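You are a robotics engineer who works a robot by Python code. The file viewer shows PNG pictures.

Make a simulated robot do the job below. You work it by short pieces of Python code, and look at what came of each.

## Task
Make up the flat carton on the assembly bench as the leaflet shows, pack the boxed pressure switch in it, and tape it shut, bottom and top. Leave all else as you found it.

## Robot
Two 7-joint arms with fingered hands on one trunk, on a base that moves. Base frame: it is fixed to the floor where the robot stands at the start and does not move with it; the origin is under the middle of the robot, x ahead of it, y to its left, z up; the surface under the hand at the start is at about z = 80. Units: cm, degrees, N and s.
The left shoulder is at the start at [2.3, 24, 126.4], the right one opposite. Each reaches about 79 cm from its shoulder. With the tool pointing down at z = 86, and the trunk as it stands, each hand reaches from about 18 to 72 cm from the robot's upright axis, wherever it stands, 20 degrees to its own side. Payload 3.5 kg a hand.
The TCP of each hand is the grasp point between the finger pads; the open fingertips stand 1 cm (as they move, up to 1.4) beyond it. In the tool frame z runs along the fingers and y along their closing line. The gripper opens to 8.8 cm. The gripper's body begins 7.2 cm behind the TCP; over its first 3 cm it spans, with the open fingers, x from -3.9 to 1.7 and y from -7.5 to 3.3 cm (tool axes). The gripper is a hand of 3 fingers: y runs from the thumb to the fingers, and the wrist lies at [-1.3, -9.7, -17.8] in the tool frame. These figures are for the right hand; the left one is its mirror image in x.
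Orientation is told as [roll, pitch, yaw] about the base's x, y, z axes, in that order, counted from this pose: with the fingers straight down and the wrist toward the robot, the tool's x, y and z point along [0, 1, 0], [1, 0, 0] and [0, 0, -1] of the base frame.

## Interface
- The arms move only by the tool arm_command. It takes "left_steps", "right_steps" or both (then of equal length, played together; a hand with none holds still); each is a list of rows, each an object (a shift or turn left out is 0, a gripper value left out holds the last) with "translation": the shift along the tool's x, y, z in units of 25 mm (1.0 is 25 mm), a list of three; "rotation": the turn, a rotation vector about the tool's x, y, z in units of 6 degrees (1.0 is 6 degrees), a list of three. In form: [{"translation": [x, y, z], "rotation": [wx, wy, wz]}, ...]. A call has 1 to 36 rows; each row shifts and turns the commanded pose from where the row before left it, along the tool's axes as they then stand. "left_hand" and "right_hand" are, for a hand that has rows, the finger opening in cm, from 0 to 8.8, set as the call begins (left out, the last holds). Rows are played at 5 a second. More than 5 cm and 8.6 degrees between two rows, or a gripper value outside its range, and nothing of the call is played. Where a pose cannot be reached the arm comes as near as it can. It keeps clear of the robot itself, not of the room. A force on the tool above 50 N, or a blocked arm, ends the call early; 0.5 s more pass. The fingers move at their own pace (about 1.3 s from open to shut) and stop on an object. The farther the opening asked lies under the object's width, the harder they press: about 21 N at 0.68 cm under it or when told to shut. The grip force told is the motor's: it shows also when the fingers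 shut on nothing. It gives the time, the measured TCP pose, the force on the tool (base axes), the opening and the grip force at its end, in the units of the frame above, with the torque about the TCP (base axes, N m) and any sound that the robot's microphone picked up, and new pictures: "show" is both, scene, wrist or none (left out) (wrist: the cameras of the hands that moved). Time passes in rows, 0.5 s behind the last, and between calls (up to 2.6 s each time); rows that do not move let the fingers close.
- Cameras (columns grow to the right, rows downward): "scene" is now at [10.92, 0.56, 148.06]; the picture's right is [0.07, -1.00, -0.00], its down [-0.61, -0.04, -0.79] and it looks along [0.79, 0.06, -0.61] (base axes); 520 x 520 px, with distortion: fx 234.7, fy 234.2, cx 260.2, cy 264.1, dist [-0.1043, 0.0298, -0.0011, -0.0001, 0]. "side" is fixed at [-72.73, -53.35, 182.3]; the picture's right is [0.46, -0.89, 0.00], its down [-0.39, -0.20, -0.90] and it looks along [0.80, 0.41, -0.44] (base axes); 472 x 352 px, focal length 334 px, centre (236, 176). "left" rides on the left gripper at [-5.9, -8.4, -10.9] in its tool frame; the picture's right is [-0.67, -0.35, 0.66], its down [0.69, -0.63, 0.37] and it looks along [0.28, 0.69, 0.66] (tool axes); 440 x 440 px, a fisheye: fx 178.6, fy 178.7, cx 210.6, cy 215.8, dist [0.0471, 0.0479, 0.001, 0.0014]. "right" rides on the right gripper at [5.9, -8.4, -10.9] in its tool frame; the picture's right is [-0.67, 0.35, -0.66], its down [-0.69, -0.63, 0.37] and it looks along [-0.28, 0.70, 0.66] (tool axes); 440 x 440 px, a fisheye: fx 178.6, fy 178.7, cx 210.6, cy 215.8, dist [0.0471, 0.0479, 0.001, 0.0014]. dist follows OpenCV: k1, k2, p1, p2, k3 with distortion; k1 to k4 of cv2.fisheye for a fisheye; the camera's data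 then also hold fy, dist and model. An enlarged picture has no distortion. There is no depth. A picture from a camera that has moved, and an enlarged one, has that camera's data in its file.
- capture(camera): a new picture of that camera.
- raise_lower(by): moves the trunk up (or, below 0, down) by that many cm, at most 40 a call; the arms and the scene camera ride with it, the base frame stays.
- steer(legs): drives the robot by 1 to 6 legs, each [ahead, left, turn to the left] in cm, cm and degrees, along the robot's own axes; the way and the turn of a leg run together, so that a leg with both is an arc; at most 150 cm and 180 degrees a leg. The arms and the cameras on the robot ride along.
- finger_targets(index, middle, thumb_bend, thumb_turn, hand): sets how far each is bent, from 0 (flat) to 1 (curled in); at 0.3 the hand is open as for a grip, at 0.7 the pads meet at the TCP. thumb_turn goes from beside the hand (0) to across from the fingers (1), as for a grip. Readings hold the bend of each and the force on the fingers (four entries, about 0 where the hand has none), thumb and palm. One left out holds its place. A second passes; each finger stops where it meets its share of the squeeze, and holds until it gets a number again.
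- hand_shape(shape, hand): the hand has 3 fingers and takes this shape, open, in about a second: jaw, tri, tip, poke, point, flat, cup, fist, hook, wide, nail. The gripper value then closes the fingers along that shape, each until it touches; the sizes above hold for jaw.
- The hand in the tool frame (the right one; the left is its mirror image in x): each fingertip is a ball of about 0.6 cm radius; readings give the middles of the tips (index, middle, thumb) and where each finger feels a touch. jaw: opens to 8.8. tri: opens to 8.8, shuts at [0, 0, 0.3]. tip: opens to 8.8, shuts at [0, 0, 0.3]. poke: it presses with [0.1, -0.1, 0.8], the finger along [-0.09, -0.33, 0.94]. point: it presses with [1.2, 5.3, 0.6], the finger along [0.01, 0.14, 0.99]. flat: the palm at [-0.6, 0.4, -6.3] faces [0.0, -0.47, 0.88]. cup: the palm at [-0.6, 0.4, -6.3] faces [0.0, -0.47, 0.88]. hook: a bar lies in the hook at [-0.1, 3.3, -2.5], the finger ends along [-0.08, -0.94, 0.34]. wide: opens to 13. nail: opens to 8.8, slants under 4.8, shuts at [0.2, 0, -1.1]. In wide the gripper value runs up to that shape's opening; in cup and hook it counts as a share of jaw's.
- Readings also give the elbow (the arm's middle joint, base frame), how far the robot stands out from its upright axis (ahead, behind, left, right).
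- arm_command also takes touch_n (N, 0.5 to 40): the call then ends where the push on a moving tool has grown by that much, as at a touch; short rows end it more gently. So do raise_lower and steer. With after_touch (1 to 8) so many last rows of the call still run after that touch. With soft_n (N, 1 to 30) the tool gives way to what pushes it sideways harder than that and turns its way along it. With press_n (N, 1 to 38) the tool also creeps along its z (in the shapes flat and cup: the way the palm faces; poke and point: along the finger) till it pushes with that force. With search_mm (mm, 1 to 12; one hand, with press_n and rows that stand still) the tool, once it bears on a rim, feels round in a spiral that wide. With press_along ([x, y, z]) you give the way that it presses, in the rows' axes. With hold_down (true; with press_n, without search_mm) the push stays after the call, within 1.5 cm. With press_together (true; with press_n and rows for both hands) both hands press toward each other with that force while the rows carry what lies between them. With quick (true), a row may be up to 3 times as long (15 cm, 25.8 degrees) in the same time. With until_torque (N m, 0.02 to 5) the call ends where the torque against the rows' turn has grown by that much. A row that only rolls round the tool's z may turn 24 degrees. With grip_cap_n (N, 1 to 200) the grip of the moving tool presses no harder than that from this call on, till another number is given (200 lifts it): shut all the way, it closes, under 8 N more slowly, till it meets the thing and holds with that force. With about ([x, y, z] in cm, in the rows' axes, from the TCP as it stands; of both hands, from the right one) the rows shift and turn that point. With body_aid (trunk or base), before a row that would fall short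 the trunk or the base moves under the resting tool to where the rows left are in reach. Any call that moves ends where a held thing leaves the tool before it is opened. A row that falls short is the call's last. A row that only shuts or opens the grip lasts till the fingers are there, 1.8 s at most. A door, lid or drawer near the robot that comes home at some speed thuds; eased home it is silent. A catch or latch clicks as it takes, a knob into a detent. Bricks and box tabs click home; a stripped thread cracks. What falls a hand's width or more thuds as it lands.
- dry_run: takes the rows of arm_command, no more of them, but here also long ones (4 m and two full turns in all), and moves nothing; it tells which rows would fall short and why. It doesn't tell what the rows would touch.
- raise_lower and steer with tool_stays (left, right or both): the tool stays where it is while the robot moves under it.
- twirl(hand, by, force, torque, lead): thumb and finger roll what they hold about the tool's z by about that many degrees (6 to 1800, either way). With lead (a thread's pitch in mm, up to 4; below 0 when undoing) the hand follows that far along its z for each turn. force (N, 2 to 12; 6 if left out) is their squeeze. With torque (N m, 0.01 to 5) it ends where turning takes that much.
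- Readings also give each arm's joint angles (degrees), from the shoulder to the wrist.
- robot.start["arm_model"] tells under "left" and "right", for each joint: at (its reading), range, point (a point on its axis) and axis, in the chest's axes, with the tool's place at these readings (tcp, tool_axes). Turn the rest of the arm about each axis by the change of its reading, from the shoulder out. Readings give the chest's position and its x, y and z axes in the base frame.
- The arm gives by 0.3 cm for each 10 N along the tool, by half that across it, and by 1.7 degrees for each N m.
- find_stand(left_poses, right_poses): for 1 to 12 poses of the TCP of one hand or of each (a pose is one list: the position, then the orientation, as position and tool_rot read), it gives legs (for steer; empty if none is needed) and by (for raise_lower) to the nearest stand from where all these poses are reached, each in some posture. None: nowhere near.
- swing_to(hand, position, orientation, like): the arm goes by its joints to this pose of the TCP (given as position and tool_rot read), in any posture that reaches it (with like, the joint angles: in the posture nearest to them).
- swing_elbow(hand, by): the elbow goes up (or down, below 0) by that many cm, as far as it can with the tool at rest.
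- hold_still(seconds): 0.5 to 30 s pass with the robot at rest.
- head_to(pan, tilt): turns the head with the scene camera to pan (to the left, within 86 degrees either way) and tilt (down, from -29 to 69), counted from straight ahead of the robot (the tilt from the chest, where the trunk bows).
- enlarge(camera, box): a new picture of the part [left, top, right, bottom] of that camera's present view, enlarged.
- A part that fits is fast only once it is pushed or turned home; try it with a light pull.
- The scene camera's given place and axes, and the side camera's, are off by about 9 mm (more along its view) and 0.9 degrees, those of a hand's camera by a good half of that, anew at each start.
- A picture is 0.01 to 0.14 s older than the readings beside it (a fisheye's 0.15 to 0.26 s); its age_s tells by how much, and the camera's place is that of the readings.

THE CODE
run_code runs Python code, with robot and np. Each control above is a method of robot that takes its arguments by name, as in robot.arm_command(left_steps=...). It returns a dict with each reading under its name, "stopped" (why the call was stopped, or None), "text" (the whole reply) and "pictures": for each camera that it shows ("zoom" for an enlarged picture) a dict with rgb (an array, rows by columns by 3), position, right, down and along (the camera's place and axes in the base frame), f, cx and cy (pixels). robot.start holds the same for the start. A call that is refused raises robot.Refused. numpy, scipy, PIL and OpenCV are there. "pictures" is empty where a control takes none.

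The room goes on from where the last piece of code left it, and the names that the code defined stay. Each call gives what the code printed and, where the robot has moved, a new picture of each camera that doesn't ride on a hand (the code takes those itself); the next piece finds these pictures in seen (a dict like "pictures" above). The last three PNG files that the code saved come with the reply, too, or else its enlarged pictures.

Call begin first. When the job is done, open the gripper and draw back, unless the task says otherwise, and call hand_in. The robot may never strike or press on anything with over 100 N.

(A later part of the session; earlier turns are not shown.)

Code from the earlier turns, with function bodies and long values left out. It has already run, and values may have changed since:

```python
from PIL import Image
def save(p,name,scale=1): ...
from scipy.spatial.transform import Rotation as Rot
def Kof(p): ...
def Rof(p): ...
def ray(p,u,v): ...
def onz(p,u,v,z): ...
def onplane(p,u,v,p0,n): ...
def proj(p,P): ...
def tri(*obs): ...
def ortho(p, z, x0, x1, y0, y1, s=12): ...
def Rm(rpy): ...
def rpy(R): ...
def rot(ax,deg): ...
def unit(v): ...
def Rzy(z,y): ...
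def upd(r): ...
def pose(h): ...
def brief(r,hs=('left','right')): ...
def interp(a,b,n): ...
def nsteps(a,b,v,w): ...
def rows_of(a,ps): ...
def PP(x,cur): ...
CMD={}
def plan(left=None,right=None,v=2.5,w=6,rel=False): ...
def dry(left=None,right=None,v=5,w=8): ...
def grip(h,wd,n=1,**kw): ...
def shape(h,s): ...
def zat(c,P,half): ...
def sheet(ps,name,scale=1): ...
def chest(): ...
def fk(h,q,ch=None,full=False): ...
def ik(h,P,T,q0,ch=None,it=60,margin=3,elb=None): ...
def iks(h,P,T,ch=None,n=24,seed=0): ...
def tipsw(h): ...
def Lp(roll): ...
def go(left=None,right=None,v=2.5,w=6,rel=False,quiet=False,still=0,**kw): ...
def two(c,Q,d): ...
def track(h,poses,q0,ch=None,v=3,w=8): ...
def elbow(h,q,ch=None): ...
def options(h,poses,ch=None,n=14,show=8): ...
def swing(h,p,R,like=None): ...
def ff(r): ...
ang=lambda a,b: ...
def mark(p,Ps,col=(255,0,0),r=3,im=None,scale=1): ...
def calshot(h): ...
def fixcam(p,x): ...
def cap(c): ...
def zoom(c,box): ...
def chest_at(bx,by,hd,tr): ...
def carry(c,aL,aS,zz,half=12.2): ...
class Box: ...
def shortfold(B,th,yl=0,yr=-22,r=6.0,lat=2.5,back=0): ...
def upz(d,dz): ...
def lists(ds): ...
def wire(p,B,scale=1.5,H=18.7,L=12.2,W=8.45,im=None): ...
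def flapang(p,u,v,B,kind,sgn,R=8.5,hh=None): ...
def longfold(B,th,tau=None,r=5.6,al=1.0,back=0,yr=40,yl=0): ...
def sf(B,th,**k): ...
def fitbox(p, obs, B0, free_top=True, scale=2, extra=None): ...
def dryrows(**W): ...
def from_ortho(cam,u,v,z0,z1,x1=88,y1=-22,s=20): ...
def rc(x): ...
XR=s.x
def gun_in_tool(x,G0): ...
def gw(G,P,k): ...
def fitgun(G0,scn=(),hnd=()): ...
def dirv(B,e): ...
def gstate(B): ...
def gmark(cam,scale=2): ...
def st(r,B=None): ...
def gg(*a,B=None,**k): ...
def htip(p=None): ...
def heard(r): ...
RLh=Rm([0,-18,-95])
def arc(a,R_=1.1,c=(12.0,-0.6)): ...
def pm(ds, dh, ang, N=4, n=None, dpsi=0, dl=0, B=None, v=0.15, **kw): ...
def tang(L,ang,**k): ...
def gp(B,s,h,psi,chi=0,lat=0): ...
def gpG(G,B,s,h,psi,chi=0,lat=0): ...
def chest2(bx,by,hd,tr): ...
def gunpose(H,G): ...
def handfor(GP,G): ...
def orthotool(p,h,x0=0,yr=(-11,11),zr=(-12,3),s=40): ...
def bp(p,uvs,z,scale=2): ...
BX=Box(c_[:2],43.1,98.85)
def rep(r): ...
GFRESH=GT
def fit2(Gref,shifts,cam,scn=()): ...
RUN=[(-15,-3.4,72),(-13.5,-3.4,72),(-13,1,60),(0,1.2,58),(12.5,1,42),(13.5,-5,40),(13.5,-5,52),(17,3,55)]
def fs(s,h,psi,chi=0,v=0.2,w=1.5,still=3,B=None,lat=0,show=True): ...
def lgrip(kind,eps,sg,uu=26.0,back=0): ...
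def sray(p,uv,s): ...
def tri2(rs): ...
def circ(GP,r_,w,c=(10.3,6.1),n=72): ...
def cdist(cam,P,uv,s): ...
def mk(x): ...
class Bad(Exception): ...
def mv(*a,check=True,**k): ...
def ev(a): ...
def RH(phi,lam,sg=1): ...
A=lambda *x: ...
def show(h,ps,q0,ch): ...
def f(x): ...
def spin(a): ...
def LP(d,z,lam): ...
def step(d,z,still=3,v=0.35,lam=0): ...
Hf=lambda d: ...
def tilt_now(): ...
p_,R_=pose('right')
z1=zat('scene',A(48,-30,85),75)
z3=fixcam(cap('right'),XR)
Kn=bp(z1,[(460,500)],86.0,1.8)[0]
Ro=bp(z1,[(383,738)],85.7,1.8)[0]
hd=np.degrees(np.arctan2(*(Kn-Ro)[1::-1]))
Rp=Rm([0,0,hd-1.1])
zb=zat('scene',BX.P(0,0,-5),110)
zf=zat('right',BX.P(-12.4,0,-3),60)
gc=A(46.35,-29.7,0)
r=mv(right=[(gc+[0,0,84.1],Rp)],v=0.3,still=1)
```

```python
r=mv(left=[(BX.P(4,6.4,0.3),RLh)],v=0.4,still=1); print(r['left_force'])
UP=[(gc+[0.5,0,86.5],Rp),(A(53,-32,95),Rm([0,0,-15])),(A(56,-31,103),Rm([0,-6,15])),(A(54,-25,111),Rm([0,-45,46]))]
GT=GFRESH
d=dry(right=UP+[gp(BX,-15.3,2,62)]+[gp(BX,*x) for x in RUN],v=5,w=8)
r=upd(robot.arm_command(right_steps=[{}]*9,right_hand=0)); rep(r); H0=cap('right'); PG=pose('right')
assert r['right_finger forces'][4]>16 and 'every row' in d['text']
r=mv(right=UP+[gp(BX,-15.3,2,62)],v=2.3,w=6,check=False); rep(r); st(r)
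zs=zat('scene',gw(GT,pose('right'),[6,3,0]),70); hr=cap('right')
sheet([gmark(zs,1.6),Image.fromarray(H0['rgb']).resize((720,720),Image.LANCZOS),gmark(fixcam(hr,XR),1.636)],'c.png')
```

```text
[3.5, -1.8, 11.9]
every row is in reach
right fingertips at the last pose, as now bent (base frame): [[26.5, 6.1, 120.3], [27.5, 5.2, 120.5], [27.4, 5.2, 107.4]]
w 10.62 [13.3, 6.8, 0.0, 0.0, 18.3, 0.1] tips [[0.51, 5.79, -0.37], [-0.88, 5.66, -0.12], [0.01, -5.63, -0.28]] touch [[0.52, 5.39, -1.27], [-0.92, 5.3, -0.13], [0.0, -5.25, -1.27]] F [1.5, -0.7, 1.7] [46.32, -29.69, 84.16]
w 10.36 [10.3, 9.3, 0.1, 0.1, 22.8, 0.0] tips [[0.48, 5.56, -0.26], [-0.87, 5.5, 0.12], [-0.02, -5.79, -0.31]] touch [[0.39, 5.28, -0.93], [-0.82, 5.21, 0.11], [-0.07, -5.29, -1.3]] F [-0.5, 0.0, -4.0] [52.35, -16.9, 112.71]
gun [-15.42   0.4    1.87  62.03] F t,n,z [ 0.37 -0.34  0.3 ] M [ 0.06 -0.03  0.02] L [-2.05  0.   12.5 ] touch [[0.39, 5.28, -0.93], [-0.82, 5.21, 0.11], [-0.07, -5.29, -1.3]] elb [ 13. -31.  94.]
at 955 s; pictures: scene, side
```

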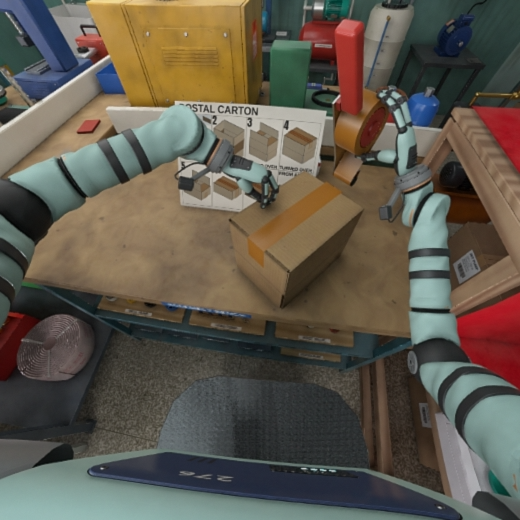

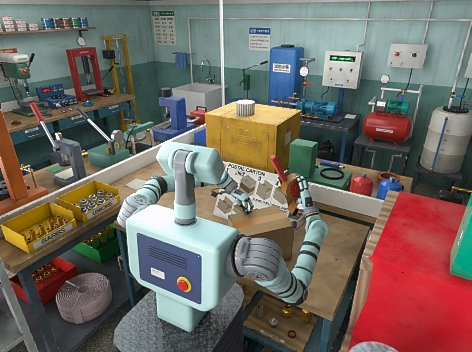

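```python
sheet([gmark(zs,1.6)],'a.png'); sheet([Image.fromarray(H0['rgb']).resize((720,720),Image.LANCZOS),gmark(fixcam(hr,XR),1.636)],'c.png')
```

```text
at 955 s; pictures: a.png, c.png
```

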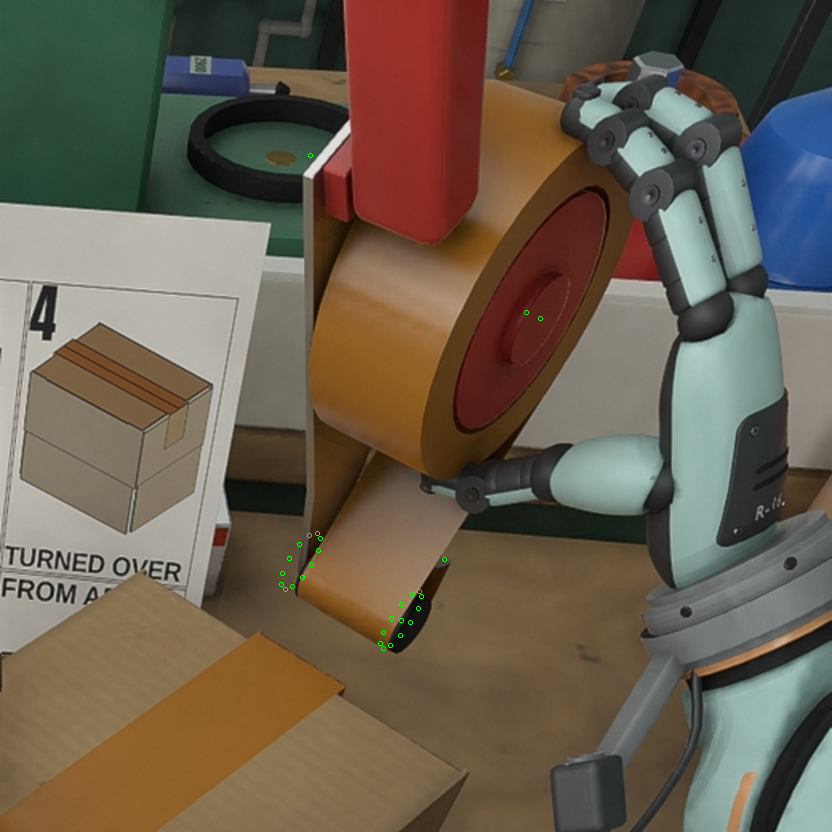

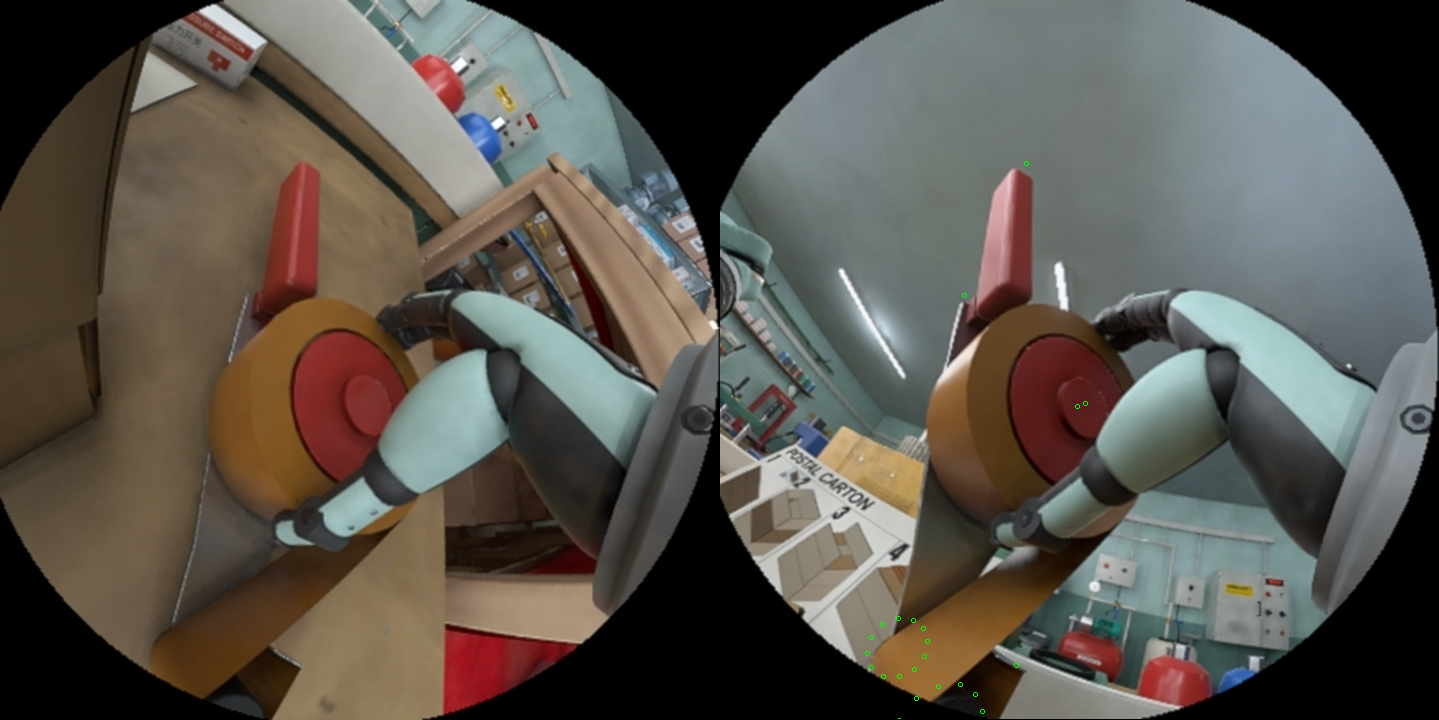

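```python
GT=fit2(GFRESH,{'hend':(-7,9),'knob':(1,4),'plate':(-5,9)},hr,[(zs,{'roller':(410,624),'knob':(542,322)},1.6)])
print(GT[0],np.degrees(Rot.from_matrix(GT[1]@GFRESH[1].T).as_rotvec()),gstate(BX))
def seq(pts,B=None,still=0,lat=0):
    # pts: (s,h,psi,nrows); one call, commanded-relative
    B=B or BX; cur=CMD.get('right') or pose('right'); out=[]; a=cur
    for s,h,psi,n in pts:
        b=gp(B,s,h,psi,0,lat); out+=interp(a,b,n); a=b
    r=upd(robot.arm_command(right_steps=rows_of(cur,out)+[{}]*still)); r['bad']=bool(r['stopped']) or 'out of reach' in r['text']
    if r['bad']: CMD.pop('right',None); raise Bad(r['stopped'] or 'short')
    CMD['right']=a; F=np.array(r.get('right_mean force',r['right_force']))+[0,0,4.3]; r['f']=np.array([F@B.t,F[2]])
    print('seq ->',pts[-1][:3],'at',np.round(gstate(B),2),'Ft,n,z',np.round([F@B.t,F@B.n,F[2]],1),'w',r['right_gripper_width'],'th',r['right_touch'][2],heard(r)); return r
print(len(interp(pose('right'),gp(BX,-15,0,62),4)))
def startwall(B,depth=3.5,s0=-13.9):
    CMD.pop('right',None)
    seq([(-15,0,66,3),(-14.4,-depth,71,6)],B); s_=s0
    while True:
        r=seq([(s_,-depth,71,1)],B,still=3); f=-r['f'][0]
        if f>3.3 or 'rip' in heard(r): break
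        if s_>-12.2: raise Bad('no wall')
        s_+=0.3 if f<0.5 else float(np.clip((3.9-f)/6.5,0.1,0.45))
    if 'rip' not in heard(r):
        s_+=0.12; r=seq([(s_,-depth,71,1)],B,still=2)
        if 'rip' not in heard(r): raise Bad('tape not started')
    r=seq([(s_+0.18,-depth+1.2,68,2),(s_+0.35,-0.4,62,4),(s_+0.35,-0.4,62,1),(s_-0.15,0.4,60,2),(s_+0.05,1.15,59,1),(s_+0.55,1.6,58,1),(s_+1.45,1.6,57,2)],B)
    s_+=1.45; h_=1.25
    for i in range(7):
        r=seq([(s_,h_,57,1)],B,still=2); f=r['f'][1]
        if f>5.5: break
        h_-=0.25 if f<1 else float(np.clip((7-f)/28,0.08,0.2))
    return s_,h_,r
s_,h_,r=startwall(BX)
zs=zat('scene',BX.P(-11,0,5),60); hr=cap('right'); rep(r)
sheet([gmark(zs,1.6),gmark(fixcam(hr,XR),1.636)],'c.png')
```

```text
dx [-0.33 -0.16 -0.4   0.11 -2.47 -0.59] res [-0.3 -0.2 -0.2 -0.2  0.8 -0.1  0.3 -0.1 -0.4 -0.6 -1.2]
[ -0.58 -12.16   0.84] [ 2.17 -1.19 -0.59] [-15.74   0.01   1.69  61.44]
4
seq -> (-14.4, -3.5, 71) at [-14.46  -0.15  -3.43  71.11] Ft,n,z [-0.2  0.2  0.2] w 10.35 th [-0.07, -5.35, -1.4] 
seq -> (-13.9, -3.5, 71) at [-13.84  -0.18  -3.44  71.1 ] Ft,n,z [0.2 0.1 0.4] w 10.35 th [-0.15, -5.26, -1.31] 
seq -> (-13.6, -3.5, 71) at [-13.66  -0.19  -3.49  70.91] Ft,n,z [-1.   0.1  0.5] w 10.36 th [-0.14, -5.3, -1.35] 
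seq -> (-13.156091122879308, -3.5, 71) at [-13.34  -0.31  -3.43  70.5 ] Ft,n,z [-2.8 -0.2  0.6] w 10.37 th [-0.15, -5.35, -1.33] 
seq -> (-12.984872936966427, -3.5, 71) at [-13.11  -0.28  -3.52  70.21] Ft,n,z [-4.2 -0.6  0.3] w 10.37 th [-0.21, -5.35, -1.35] heard: rip
seq -> (-11.534872936966428, 1.6, 57) at [-11.52  -0.2    1.57  57.3 ] Ft,n,z [0.6 0.  0.4] w 10.27 th [-0.07, -5.35, -1.25] heard: rip
seq -> (-11.534872936966428, 1.25, 57) at [-11.38  -0.32   1.3   57.29] Ft,n,z [-0.4  0.2  1.5] w 10.27 th [-0.11, -5.31, -1.3] 
seq -> (-11.534872936966428, 1.0525, 57) at [-11.63  -0.29   1.03  56.86] Ft,n,z [-1.3 -0.4  2.1] w 10.45 th [-0.24, -5.31, -1.29] 
seq -> (-11.534872936966428, 0.8775, 57) at [-11.65  -0.26   0.89  56.61] Ft,n,z [-2.7 -0.2  4.9] w 10.47 th [-0.17, -5.24, -1.24] heard: rip
seq -> (-11.534872936966428, 0.7975, 57) at [-11.75  -0.3    0.81  56.42] Ft,n,z [-3.6 -0.1  3.6] w 10.46 th [-0.24, -5.29, -1.26] 
seq -> (-11.534872936966428, 0.6746428571428571, 57) at [-11.78  -0.27   0.71  56.14] Ft,n,z [-3.9 -0.2  4.3] w 10.43 th [-0.15, -5.27, -1.31] 
seq -> (-11.534872936966428, 0.5785714285714285, 57) at [-11.74  -0.27   0.67  56.11] Ft,n,z [-4.4  0.2  4.4] w 10.41 th [-0.06, -5.21, -1.22] 
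seq -> (-11.534872936966428, 0.48499999999999993, 57) at [-11.92  -0.31   0.55  56.11] Ft,n,z [-5.  -0.1  4.1] w 10.41 th [-0.08, -5.19, -1.27] 
w 10.41 [10.2, 10.9, 0.1, 0.0, 19.4, 0.0] tips [[0.4, 5.71, -0.35], [-0.98, 5.61, -0.02], [0.02, -5.57, -0.33]] touch [[0.39, 5.34, -0.84], [-0.95, 5.31, -0.02], [-0.08, -5.19, -1.27]] F [3.5, -3.6, 0.1] [48.22, -14.1, 111.49]
at 970 s; pictures: scene, side, c.png
```

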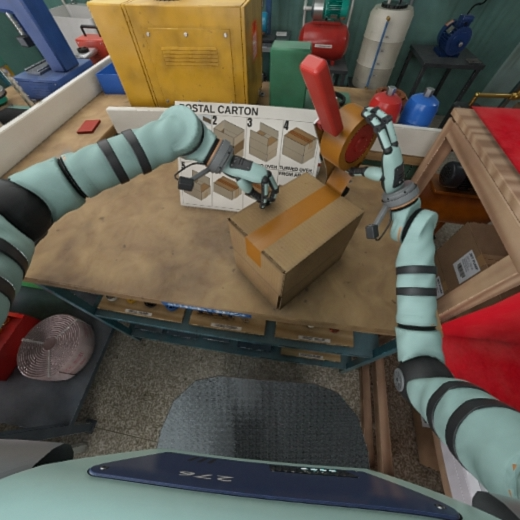

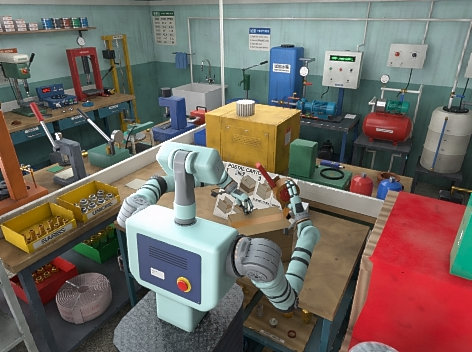

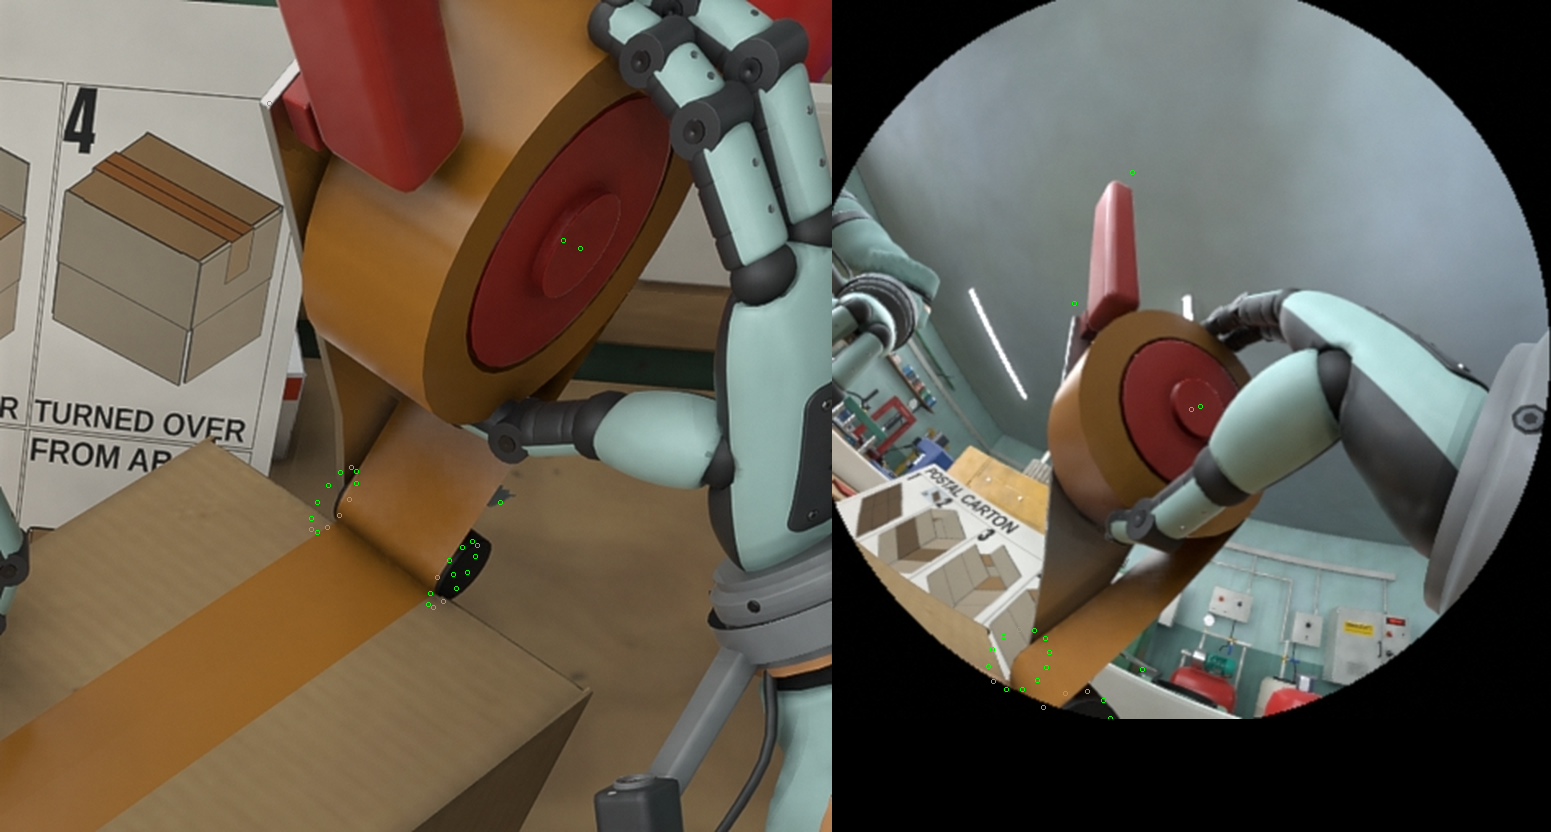

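```python
Gn=fit2(GFRESH,{'hend':(-20,21),'knob':(-1,5),'plate':(-5,23)},hr,[(zs,{'roller':(463,566),'knob':(581,246)},1.6)])
print(Gn[0],np.degrees(Rot.from_matrix(Gn[1]@GFRESH[1].T).as_rotvec()))
r=seq([(-11.6,1.55,57,2)])
GT=Gn; CMD.pop('right',None); print(gstate(BX))
r=seq([(-11.0,1.6,57,3)],lat=0.1)
h_=1.3
for i in range(5):
    r=seq([(-11.0,h_,57,1)],still=2,lat=0.1); f=r['f'][1]
    if f>6 or r['f'][0]<-1.5 or 'snap' in heard(r): break
    h_-=0.22 if f<1 else float(np.clip((7.5-f)/28,0.08,0.2))
zs=zat('scene',BX.P(-11,0,5),60); hr=cap('right'); rep(r)
sheet([gmark(zs,1.6),gmark(fixcam(hr,XR),1.636)],'c.png')
```

```text
dx [-1.01 -0.1  -0.43 -3.99 -5.72 -2.23] res [-0.2 -0.1  0.4 -0.2  0.3 -0.2 -0.3  0.1 -0.5 -0.6 -0.9]
[ -1.26 -12.1    0.81] [ 2.82 -6.37 -2.26]
seq -> (-11.6, 1.55, 57) at [-11.53  -0.27   1.43  57.06] Ft,n,z [-0.1 -0.1 -0.6] w 10.36 th [0.6, -5.3, -1.31] 
[-12.21  -0.29   1.51  55.63]
seq -> (-11.0, 1.6, 57) at [-10.82   0.09   1.64  57.19] Ft,n,z [ 0.4 -0.3  0.3] w 10.29 th [-0.12, -5.38, -1.21] 
seq -> (-11.0, 1.3, 57) at [-11.08   0.06   1.5   57.14] Ft,n,z [ 0.1 -0.3 -0.2] w 10.29 th [-0.13, -5.41, -1.32] 
seq -> (-11.0, 1.08, 57) at [-11.01   0.16   1.26  57.06] Ft,n,z [-0.1 -0.5  4.8] w 10.26 th [-0.07, -5.35, -1.24] 
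seq -> (-11.0, 0.9839285714285715, 57) at [-11.     0.05   1.13  57.  ] Ft,n,z [ 0.3 -0.4  7.1] w 10.25 th [-0.07, -5.19, -1.22] 
w 10.25 [8.3, 11.0, 0.0, 0.0, 15.7, 0.1] tips [[0.58, 5.66, -0.29], [-0.85, 5.57, 0.11], [0.0, -5.78, -0.4]] touch [[0.4, 5.27, -0.81], [-0.84, 5.17, 0.01], [-0.07, -5.19, -1.22]] F [0.4, 0.9, 3.0] [47.62, -13.37, 112.03]
at 974 s; pictures: scene, side, c.png
```

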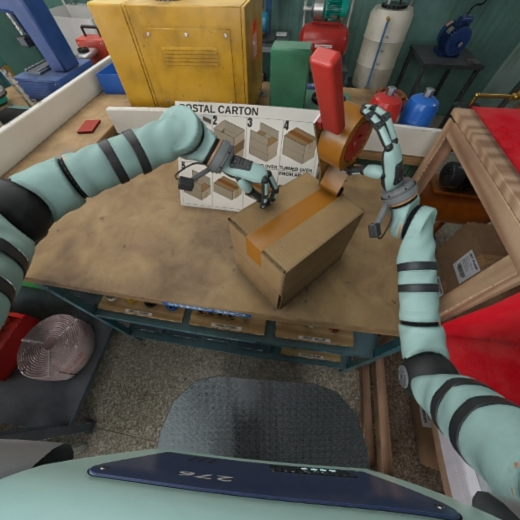

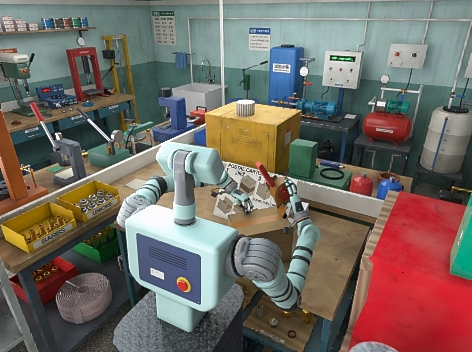

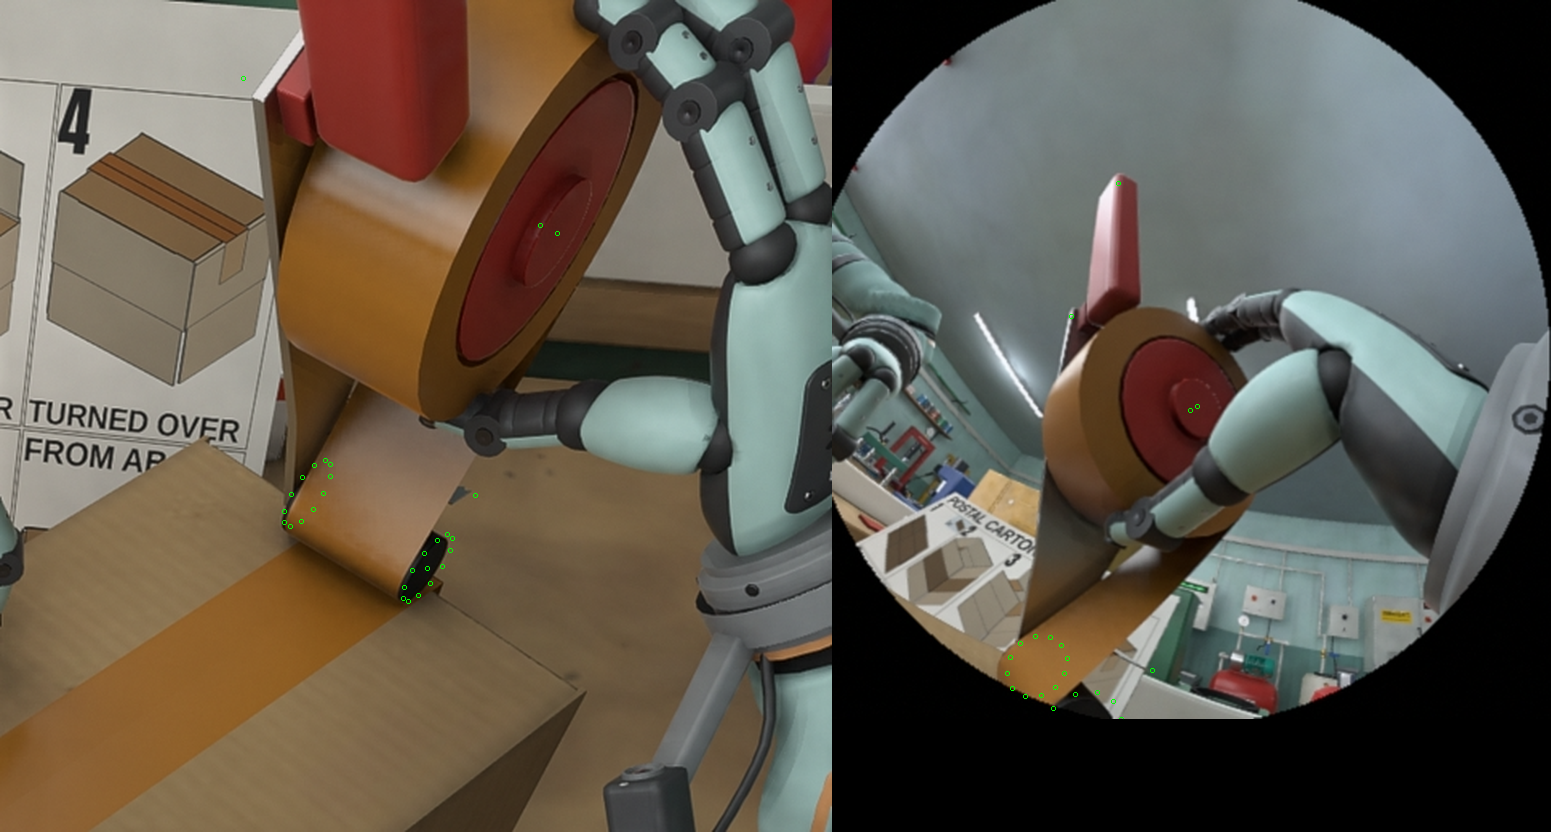

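```python
GT=fit2(GFRESH,{'hend':(-15,14),'knob':(-1,5),'plate':(-5,15)},hr,[(zs,{'roller':(423,567),'knob':(556,232)},1.6)])
print(GT[0],np.degrees(Rot.from_matrix(GT[1]@GFRESH[1].T).as_rotvec()),gstate(BX))
def toprun(B,targets,lat=0,N=4):
    for s_ in targets:
        g=gstate(B); r=pm(s_-g[0],0,0,N=N,v=0.45,dl=float(np.clip(lat-g[1],-0.25,0.25)),B=B)
        if r['stopped'] or 'snap' in heard(r) or r['right_force'][2]<0: raise Bad('top run')
    return r
r=toprun(BX,[-7,-1,5,10]); rep(r)
zs=zat('scene',BX.P(10,0,5),70); hr=cap('right')
sheet([gmark(zs,1.6),gmark(fixcam(hr,XR),1.636)],'c.png'); sheet([gmark(zat('left',BX.P(11,0,0.5),70),1.7)],'b.png')
```

```text
dx [-0.78 -0.06 -0.25 -1.19 -3.67 -1.83] res [ 0.1 -0.1  0.  -0.3  0.   0.1 -0.1 -0.1 -0.1 -0.2 -0.6]
[ -1.03 -12.06   0.99] [ 2.52 -2.91 -1.84] [-10.75   0.19   1.18  57.39]
gun [-7.04 -0.05  1.29 57.39] F t,n,z [-0.23  0.63  2.8 ] M [ 0.07 -0.07 -0.01] L [ 0.11 -1.2  11.6 ] touch [[0.39, 5.28, -0.8], [-0.86, 5.24, 0.07], [0.0, -5.24, -1.21]] elb [  9. -28.  91.]
  > heard: rip
Traceback (most recent call last):
  File "code179", line 8, in <module>
    r=toprun(BX,[-7,-1,5,10]); rep(r)
  File "code179", line 6, in toprun
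    if r['stopped'] or 'snap' in heard(r) or r['right_force'][2]<0: raise Bad('top run')
                                                                    ^^^^^^^^^^^^^^^^^^^^
Bad: top run
at 976 s; pictures: scene, side
```

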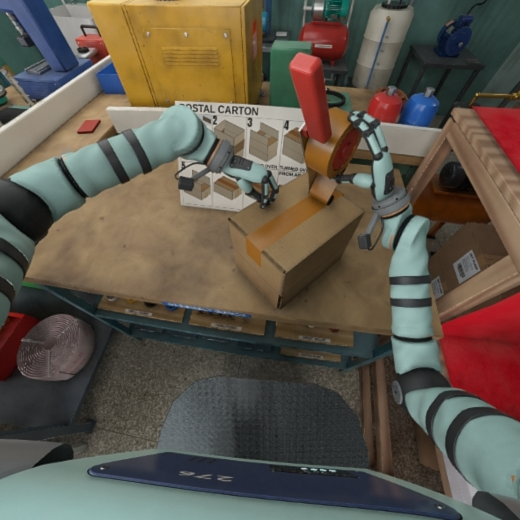

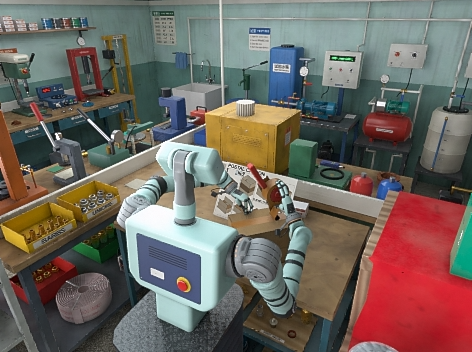

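```python
def toprun(B,s_end,lat=0,Fd=8.5,psi=57):
    CMD.pop('right',None); g=gstate(B); s_=g[0]; h_=g[2]-0.15
    for i in range(4):
        r=seq([(s_,h_,psi,1)],B,still=2,lat=lat); f=r['f'][1]
        if 'snap' in heard(r): raise Bad('snap')
        if f>6.5: break
        h_-=float(np.clip((Fd-f)/30,0.05,0.2))
    while s_<s_end-0.01:
        s_=min(s_+2.5,s_end)
        r=seq([(s_,h_,psi,4)],B,still=2,lat=lat); f=r['f'][1]
        if 'snap' in heard(r): raise Bad('snap')
        h_-=float(np.clip((Fd-f)/35,-0.12,0.2))
        if f<4.5: r=seq([(s_,h_,psi,1)],B,still=2,lat=lat)
    return s_,h_,r
s_,h_,r=toprun(BX,10); rep(r)
zs=zat('scene',BX.P(10,0,5),70); hr=cap('right')
sheet([gmark(zs,1.6),gmark(fixcam(hr,XR),1.636)],'c.png'); sheet([gmark(zat('left',BX.P(11,0,0.5),70),1.7)],'b.png')
```

```text
seq -> (np.float64(-7.03833707622073), np.float64(1.1379900142175985), 57) at [-7.08  0.03  1.3  56.8 ] Ft,n,z [ 0.  -0.2  7.2] w 10.25 th [0.02, -5.28, -1.2] 
seq -> (np.float64(-4.53833707622073), np.float64(1.1379900142175985), 57) at [-4.56  0.25  1.29 56.77] Ft,n,z [-0.4  0.   6.4] w 10.26 th [-0.01, -5.26, -1.19] heard: rip
seq -> (np.float64(-2.0383370762207296), np.float64(1.076561442789027), 57) at [-2.01  0.19  1.23 56.64] Ft,n,z [-0.7 -0.   8.7] w 10.26 th [-0.09, -5.26, -1.24] heard: rip
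seq -> (np.float64(0.46166292377927043), np.float64(1.0817042999318842), 57) at [ 0.35  0.14  1.29 56.73] Ft,n,z [-0.3  0.3  8.3] w 10.3 th [-0.11, -5.21, -1.25] heard: rip
seq -> (np.float64(2.9616629237792704), np.float64(1.076561442789027), 57) at [ 2.94  0.13  1.22 56.8 ] Ft,n,z [-0.6  0.2  5.5] w 10.36 th [-0.11, -5.19, -1.19] heard: rip
seq -> (np.float64(5.46166292377927), np.float64(0.9911328713604557), 57) at [ 5.44  0.2   1.22 56.73] Ft,n,z [-0.3  0.2  8.3] w 10.28 th [-0.11, -5.21, -1.16] heard: rip
seq -> (np.float64(7.96166292377927), np.float64(0.98541858564617), 57) at [ 7.94  0.17  1.17 56.74] Ft,n,z [-0.2  0.3  8. ] w 10.27 th [0.0, -5.24, -1.26] heard: rip
seq -> (10, np.float64(0.97141858564617), 57) at [ 9.86 -0.04  1.12 56.61] Ft,n,z [-1.  -0.3  9. ] w 10.33 th [-0.15, -5.21, -1.18] heard: rip
w 10.33 [9.3, 11.8, 0.1, 0.1, 15.2, 0.1] tips [[0.5, 5.85, -0.26], [-0.84, 5.59, 0.08], [-0.08, -5.6, -0.27]] touch [[0.39, 5.33, -0.76], [-0.97, 5.3, 0.07], [-0.15, -5.21, -1.18]] F [0.7, -0.3, 4.9] [32.25, 0.74, 111.95]
at 986 s; pictures: scene, side, c.png, b.png
```

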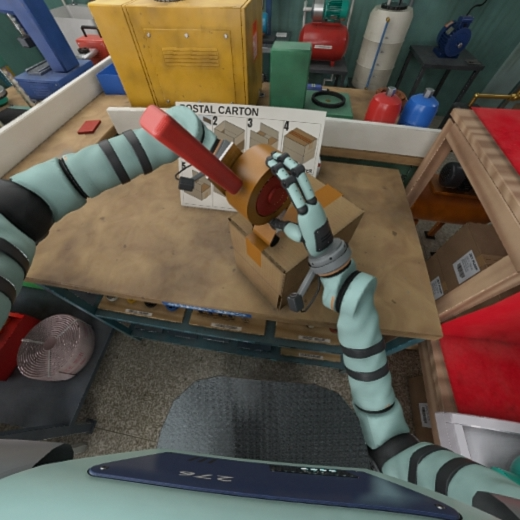

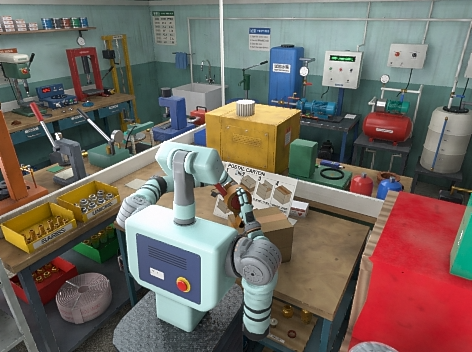

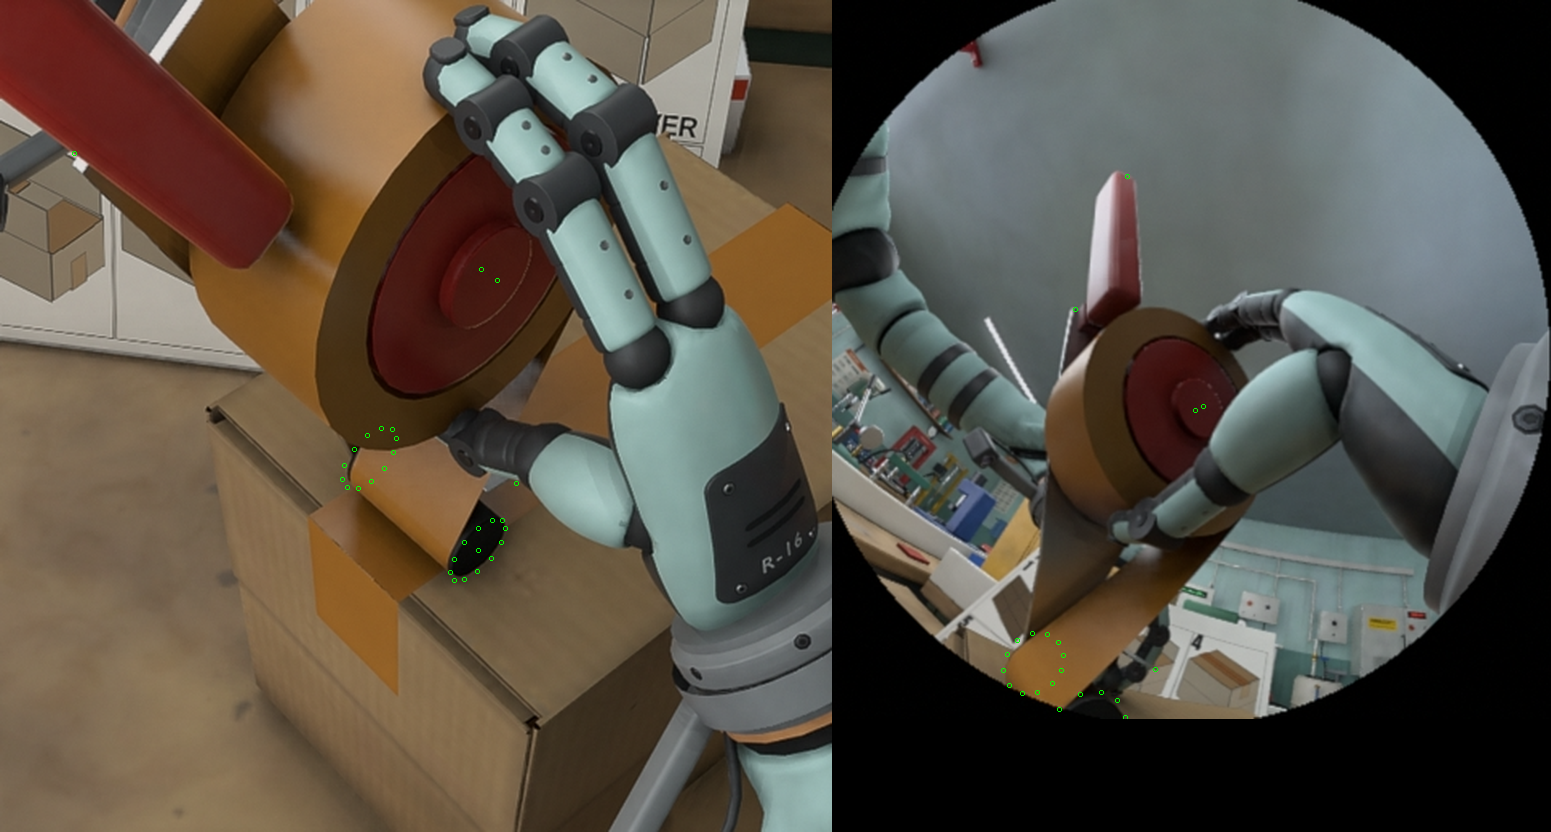

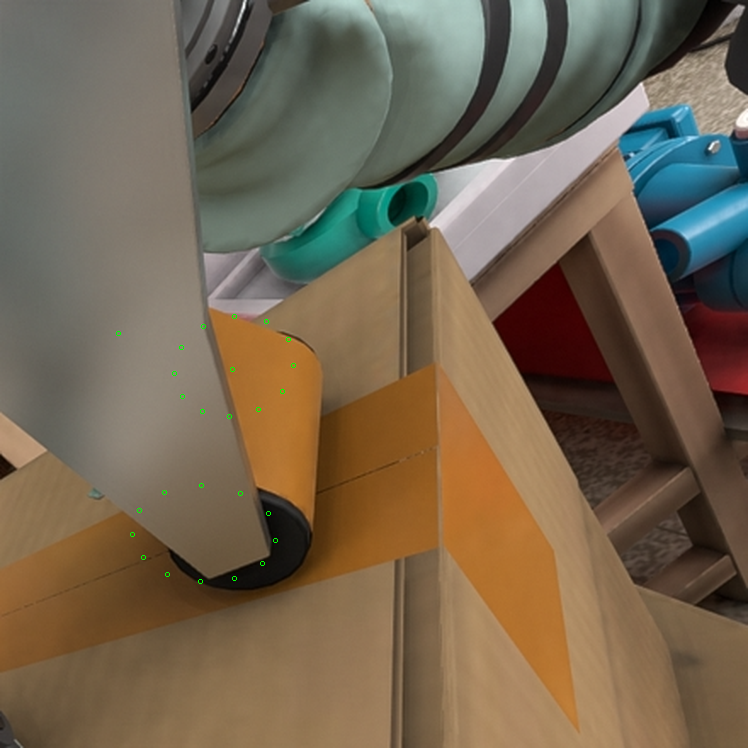

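```python
Tn=np.array([BX.loc(x) for x in bp(zs,[(308,517),(399,602)],98.85,1.6)]); print(Tn); sw=float(Tn[:,0].mean())
def nearedge(B,sw,h_,lat=0):
    # sw: s of the near wall's outer face
    r=seq([(sw-1.7,h_,48,4),(sw-0.85,h_,41,3)],B,still=2,lat=lat)
    r=seq([(sw-0.25,h_-0.1,40,2)],B,still=2,lat=lat)
    if 'snap' in heard(r): raise Bad('snap')
    r=seq([(sw+0.45,0.45,40,2),(sw+1.0,-0.1,40,1),(sw+1.1,-0.7,40,1)],B,still=2,lat=lat); s_=sw+1.1
    for i in range(6):
        f=r['f'][0]
        if f>3.7 or 'snap' in heard(r): break
        s_-=0.3 if f<0.5 else float(np.clip((4.2-f)/7,0.08,0.4))
        r=seq([(s_,-0.7,40,1)],B,still=2,lat=lat)
    if 'snap' in heard(r): raise Bad('snap')
    return s_,r
s_,r=nearedge(BX,sw,h_); rep(r)
hr=cap('right'); sheet([gmark(zat('left',BX.P(11,0,0.5),70),1.636),gmark(fixcam(hr,XR),1.636)],'c.png')
```

```text
[[12.53  2.85  0.  ]
 [12.63 -1.88  0.  ]]
seq -> (11.72983718814797, np.float64(0.9865614427890271), 41) at [11.53  0.03  1.16 40.49] Ft,n,z [-0.7 -0.   5.8] w 10.32 th [-0.2, -5.21, -1.19] heard: rip
seq -> (12.32983718814797, np.float64(0.8865614427890272), 40) at [12.19  0.12  1.1  39.6 ] Ft,n,z [-0.4 -0.1  7.4] w 10.34 th [-0.22, -5.19, -1.08] 
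seq -> (13.67983718814797, -0.7, 40) at [13.68  0.14 -0.54 39.61] Ft,n,z [ 0.3 -0.1  5. ] w 9.79 th [0.1, -4.97, -0.98] heard: rip
seq -> (13.379837188147969, -0.7, 40) at [13.39  0.25 -0.72 39.9 ] Ft,n,z [-0.3 -0.1  3. ] w 9.66 th [0.09, -4.87, -0.96] 
seq -> (13.079837188147968, -0.7, 40) at [13.16  0.31 -0.64 40.1 ] Ft,n,z [ 0.6 -0.1  1.4] w 9.74 th [-0.01, -4.86, -0.88] 
seq -> (12.679837188147967, -0.7, 40) at [12.75  0.21 -0.62 40.4 ] Ft,n,z [-0.1  0.4  0.2] w 9.6 th [-0.05, -5.02, -1.29] 
seq -> (12.379837188147967, -0.7, 40) at [12.34  0.27 -0.62 39.94] Ft,n,z [0.1 0.1 0.1] w 9.42 th [-0.06, -4.95, -1.26] 
seq -> (12.079837188147966, -0.7, 40) at [11.9   0.27 -0.69 39.94] Ft,n,z [-0.2 -0.  -0.2] w 9.41 th [-0.11, -4.94, -1.21] 
seq -> (11.779837188147965, -0.7, 40) at [11.7   0.05 -0.59 39.94] Ft,n,z [-0.3  0.2  0.3] w 9.41 th [-0.02, -4.98, -1.15] 
w 9.41 [5.9, 13.7, 0.1, 0.0, 24.2, 0.0] tips [[0.48, 5.23, 0.01], [-0.89, 5.36, 0.3], [0.02, -5.4, -0.08]] touch [[0.27, 4.83, -0.62], [-0.94, 5.08, 0.19], [-0.02, -4.98, -1.15]] F [-0.8, 1.0, -4.3] [28.48, 4.38, 109.45]
at 995 s; pictures: scene, side, c.png
```

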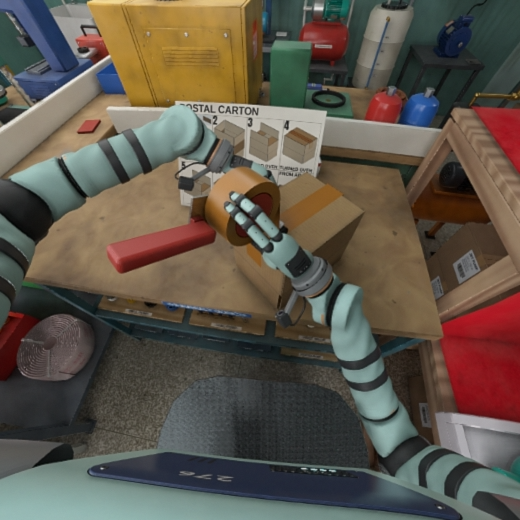

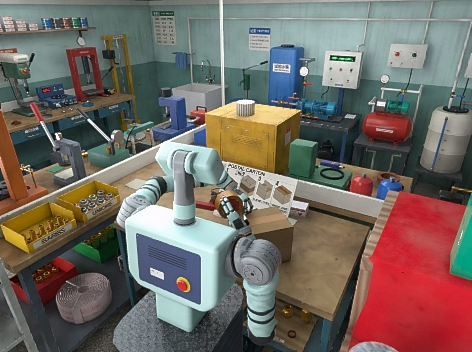

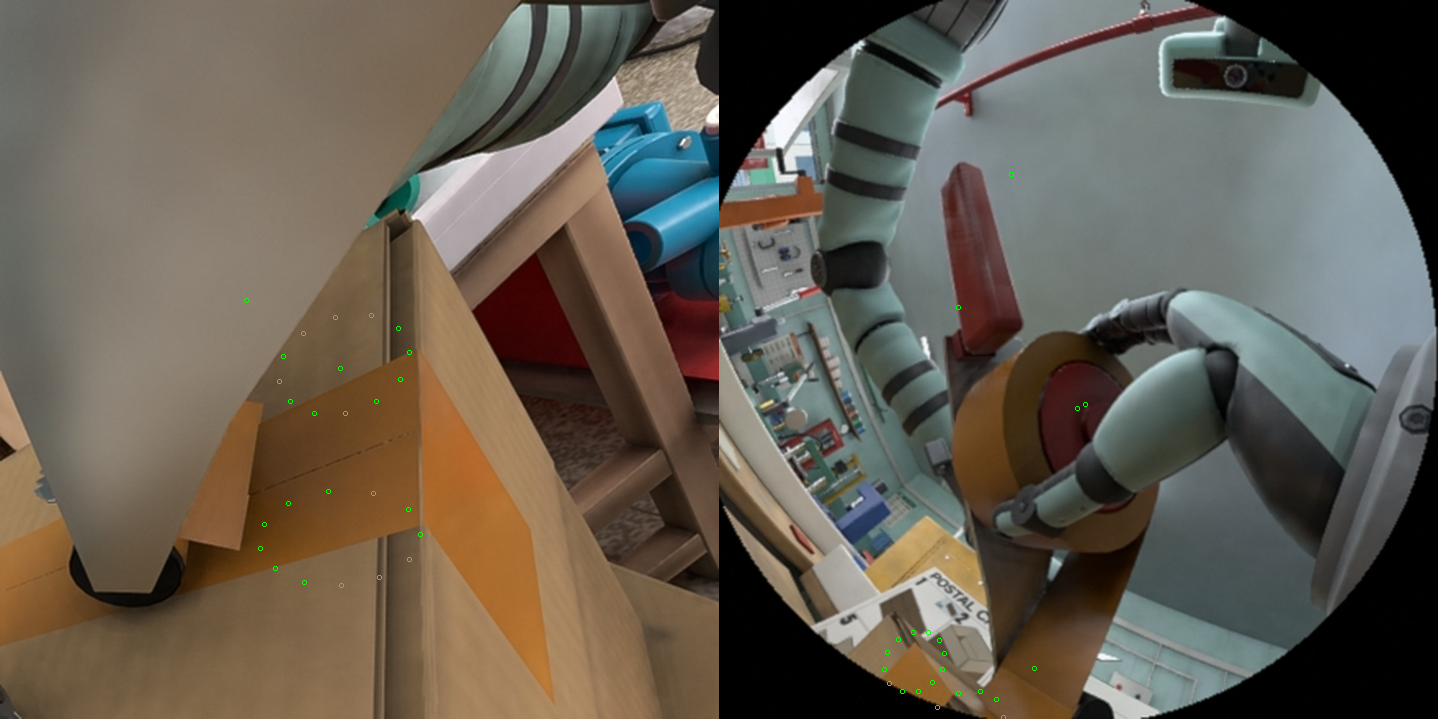

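```python
zs=zat('scene',BX.P(15,0,7),95); hr=cap('right'); hc=fixcam(hr,XR); zl=zat('left',BX.P(9,0,1),70); sd=zat('side',BX.P(12,0,8),35)
sheet([zs,hc],'c.png',1.8); sheet([zl,sd],'b.png',1.8)
```

```text
at 995 s; pictures: c.png, b.png
```

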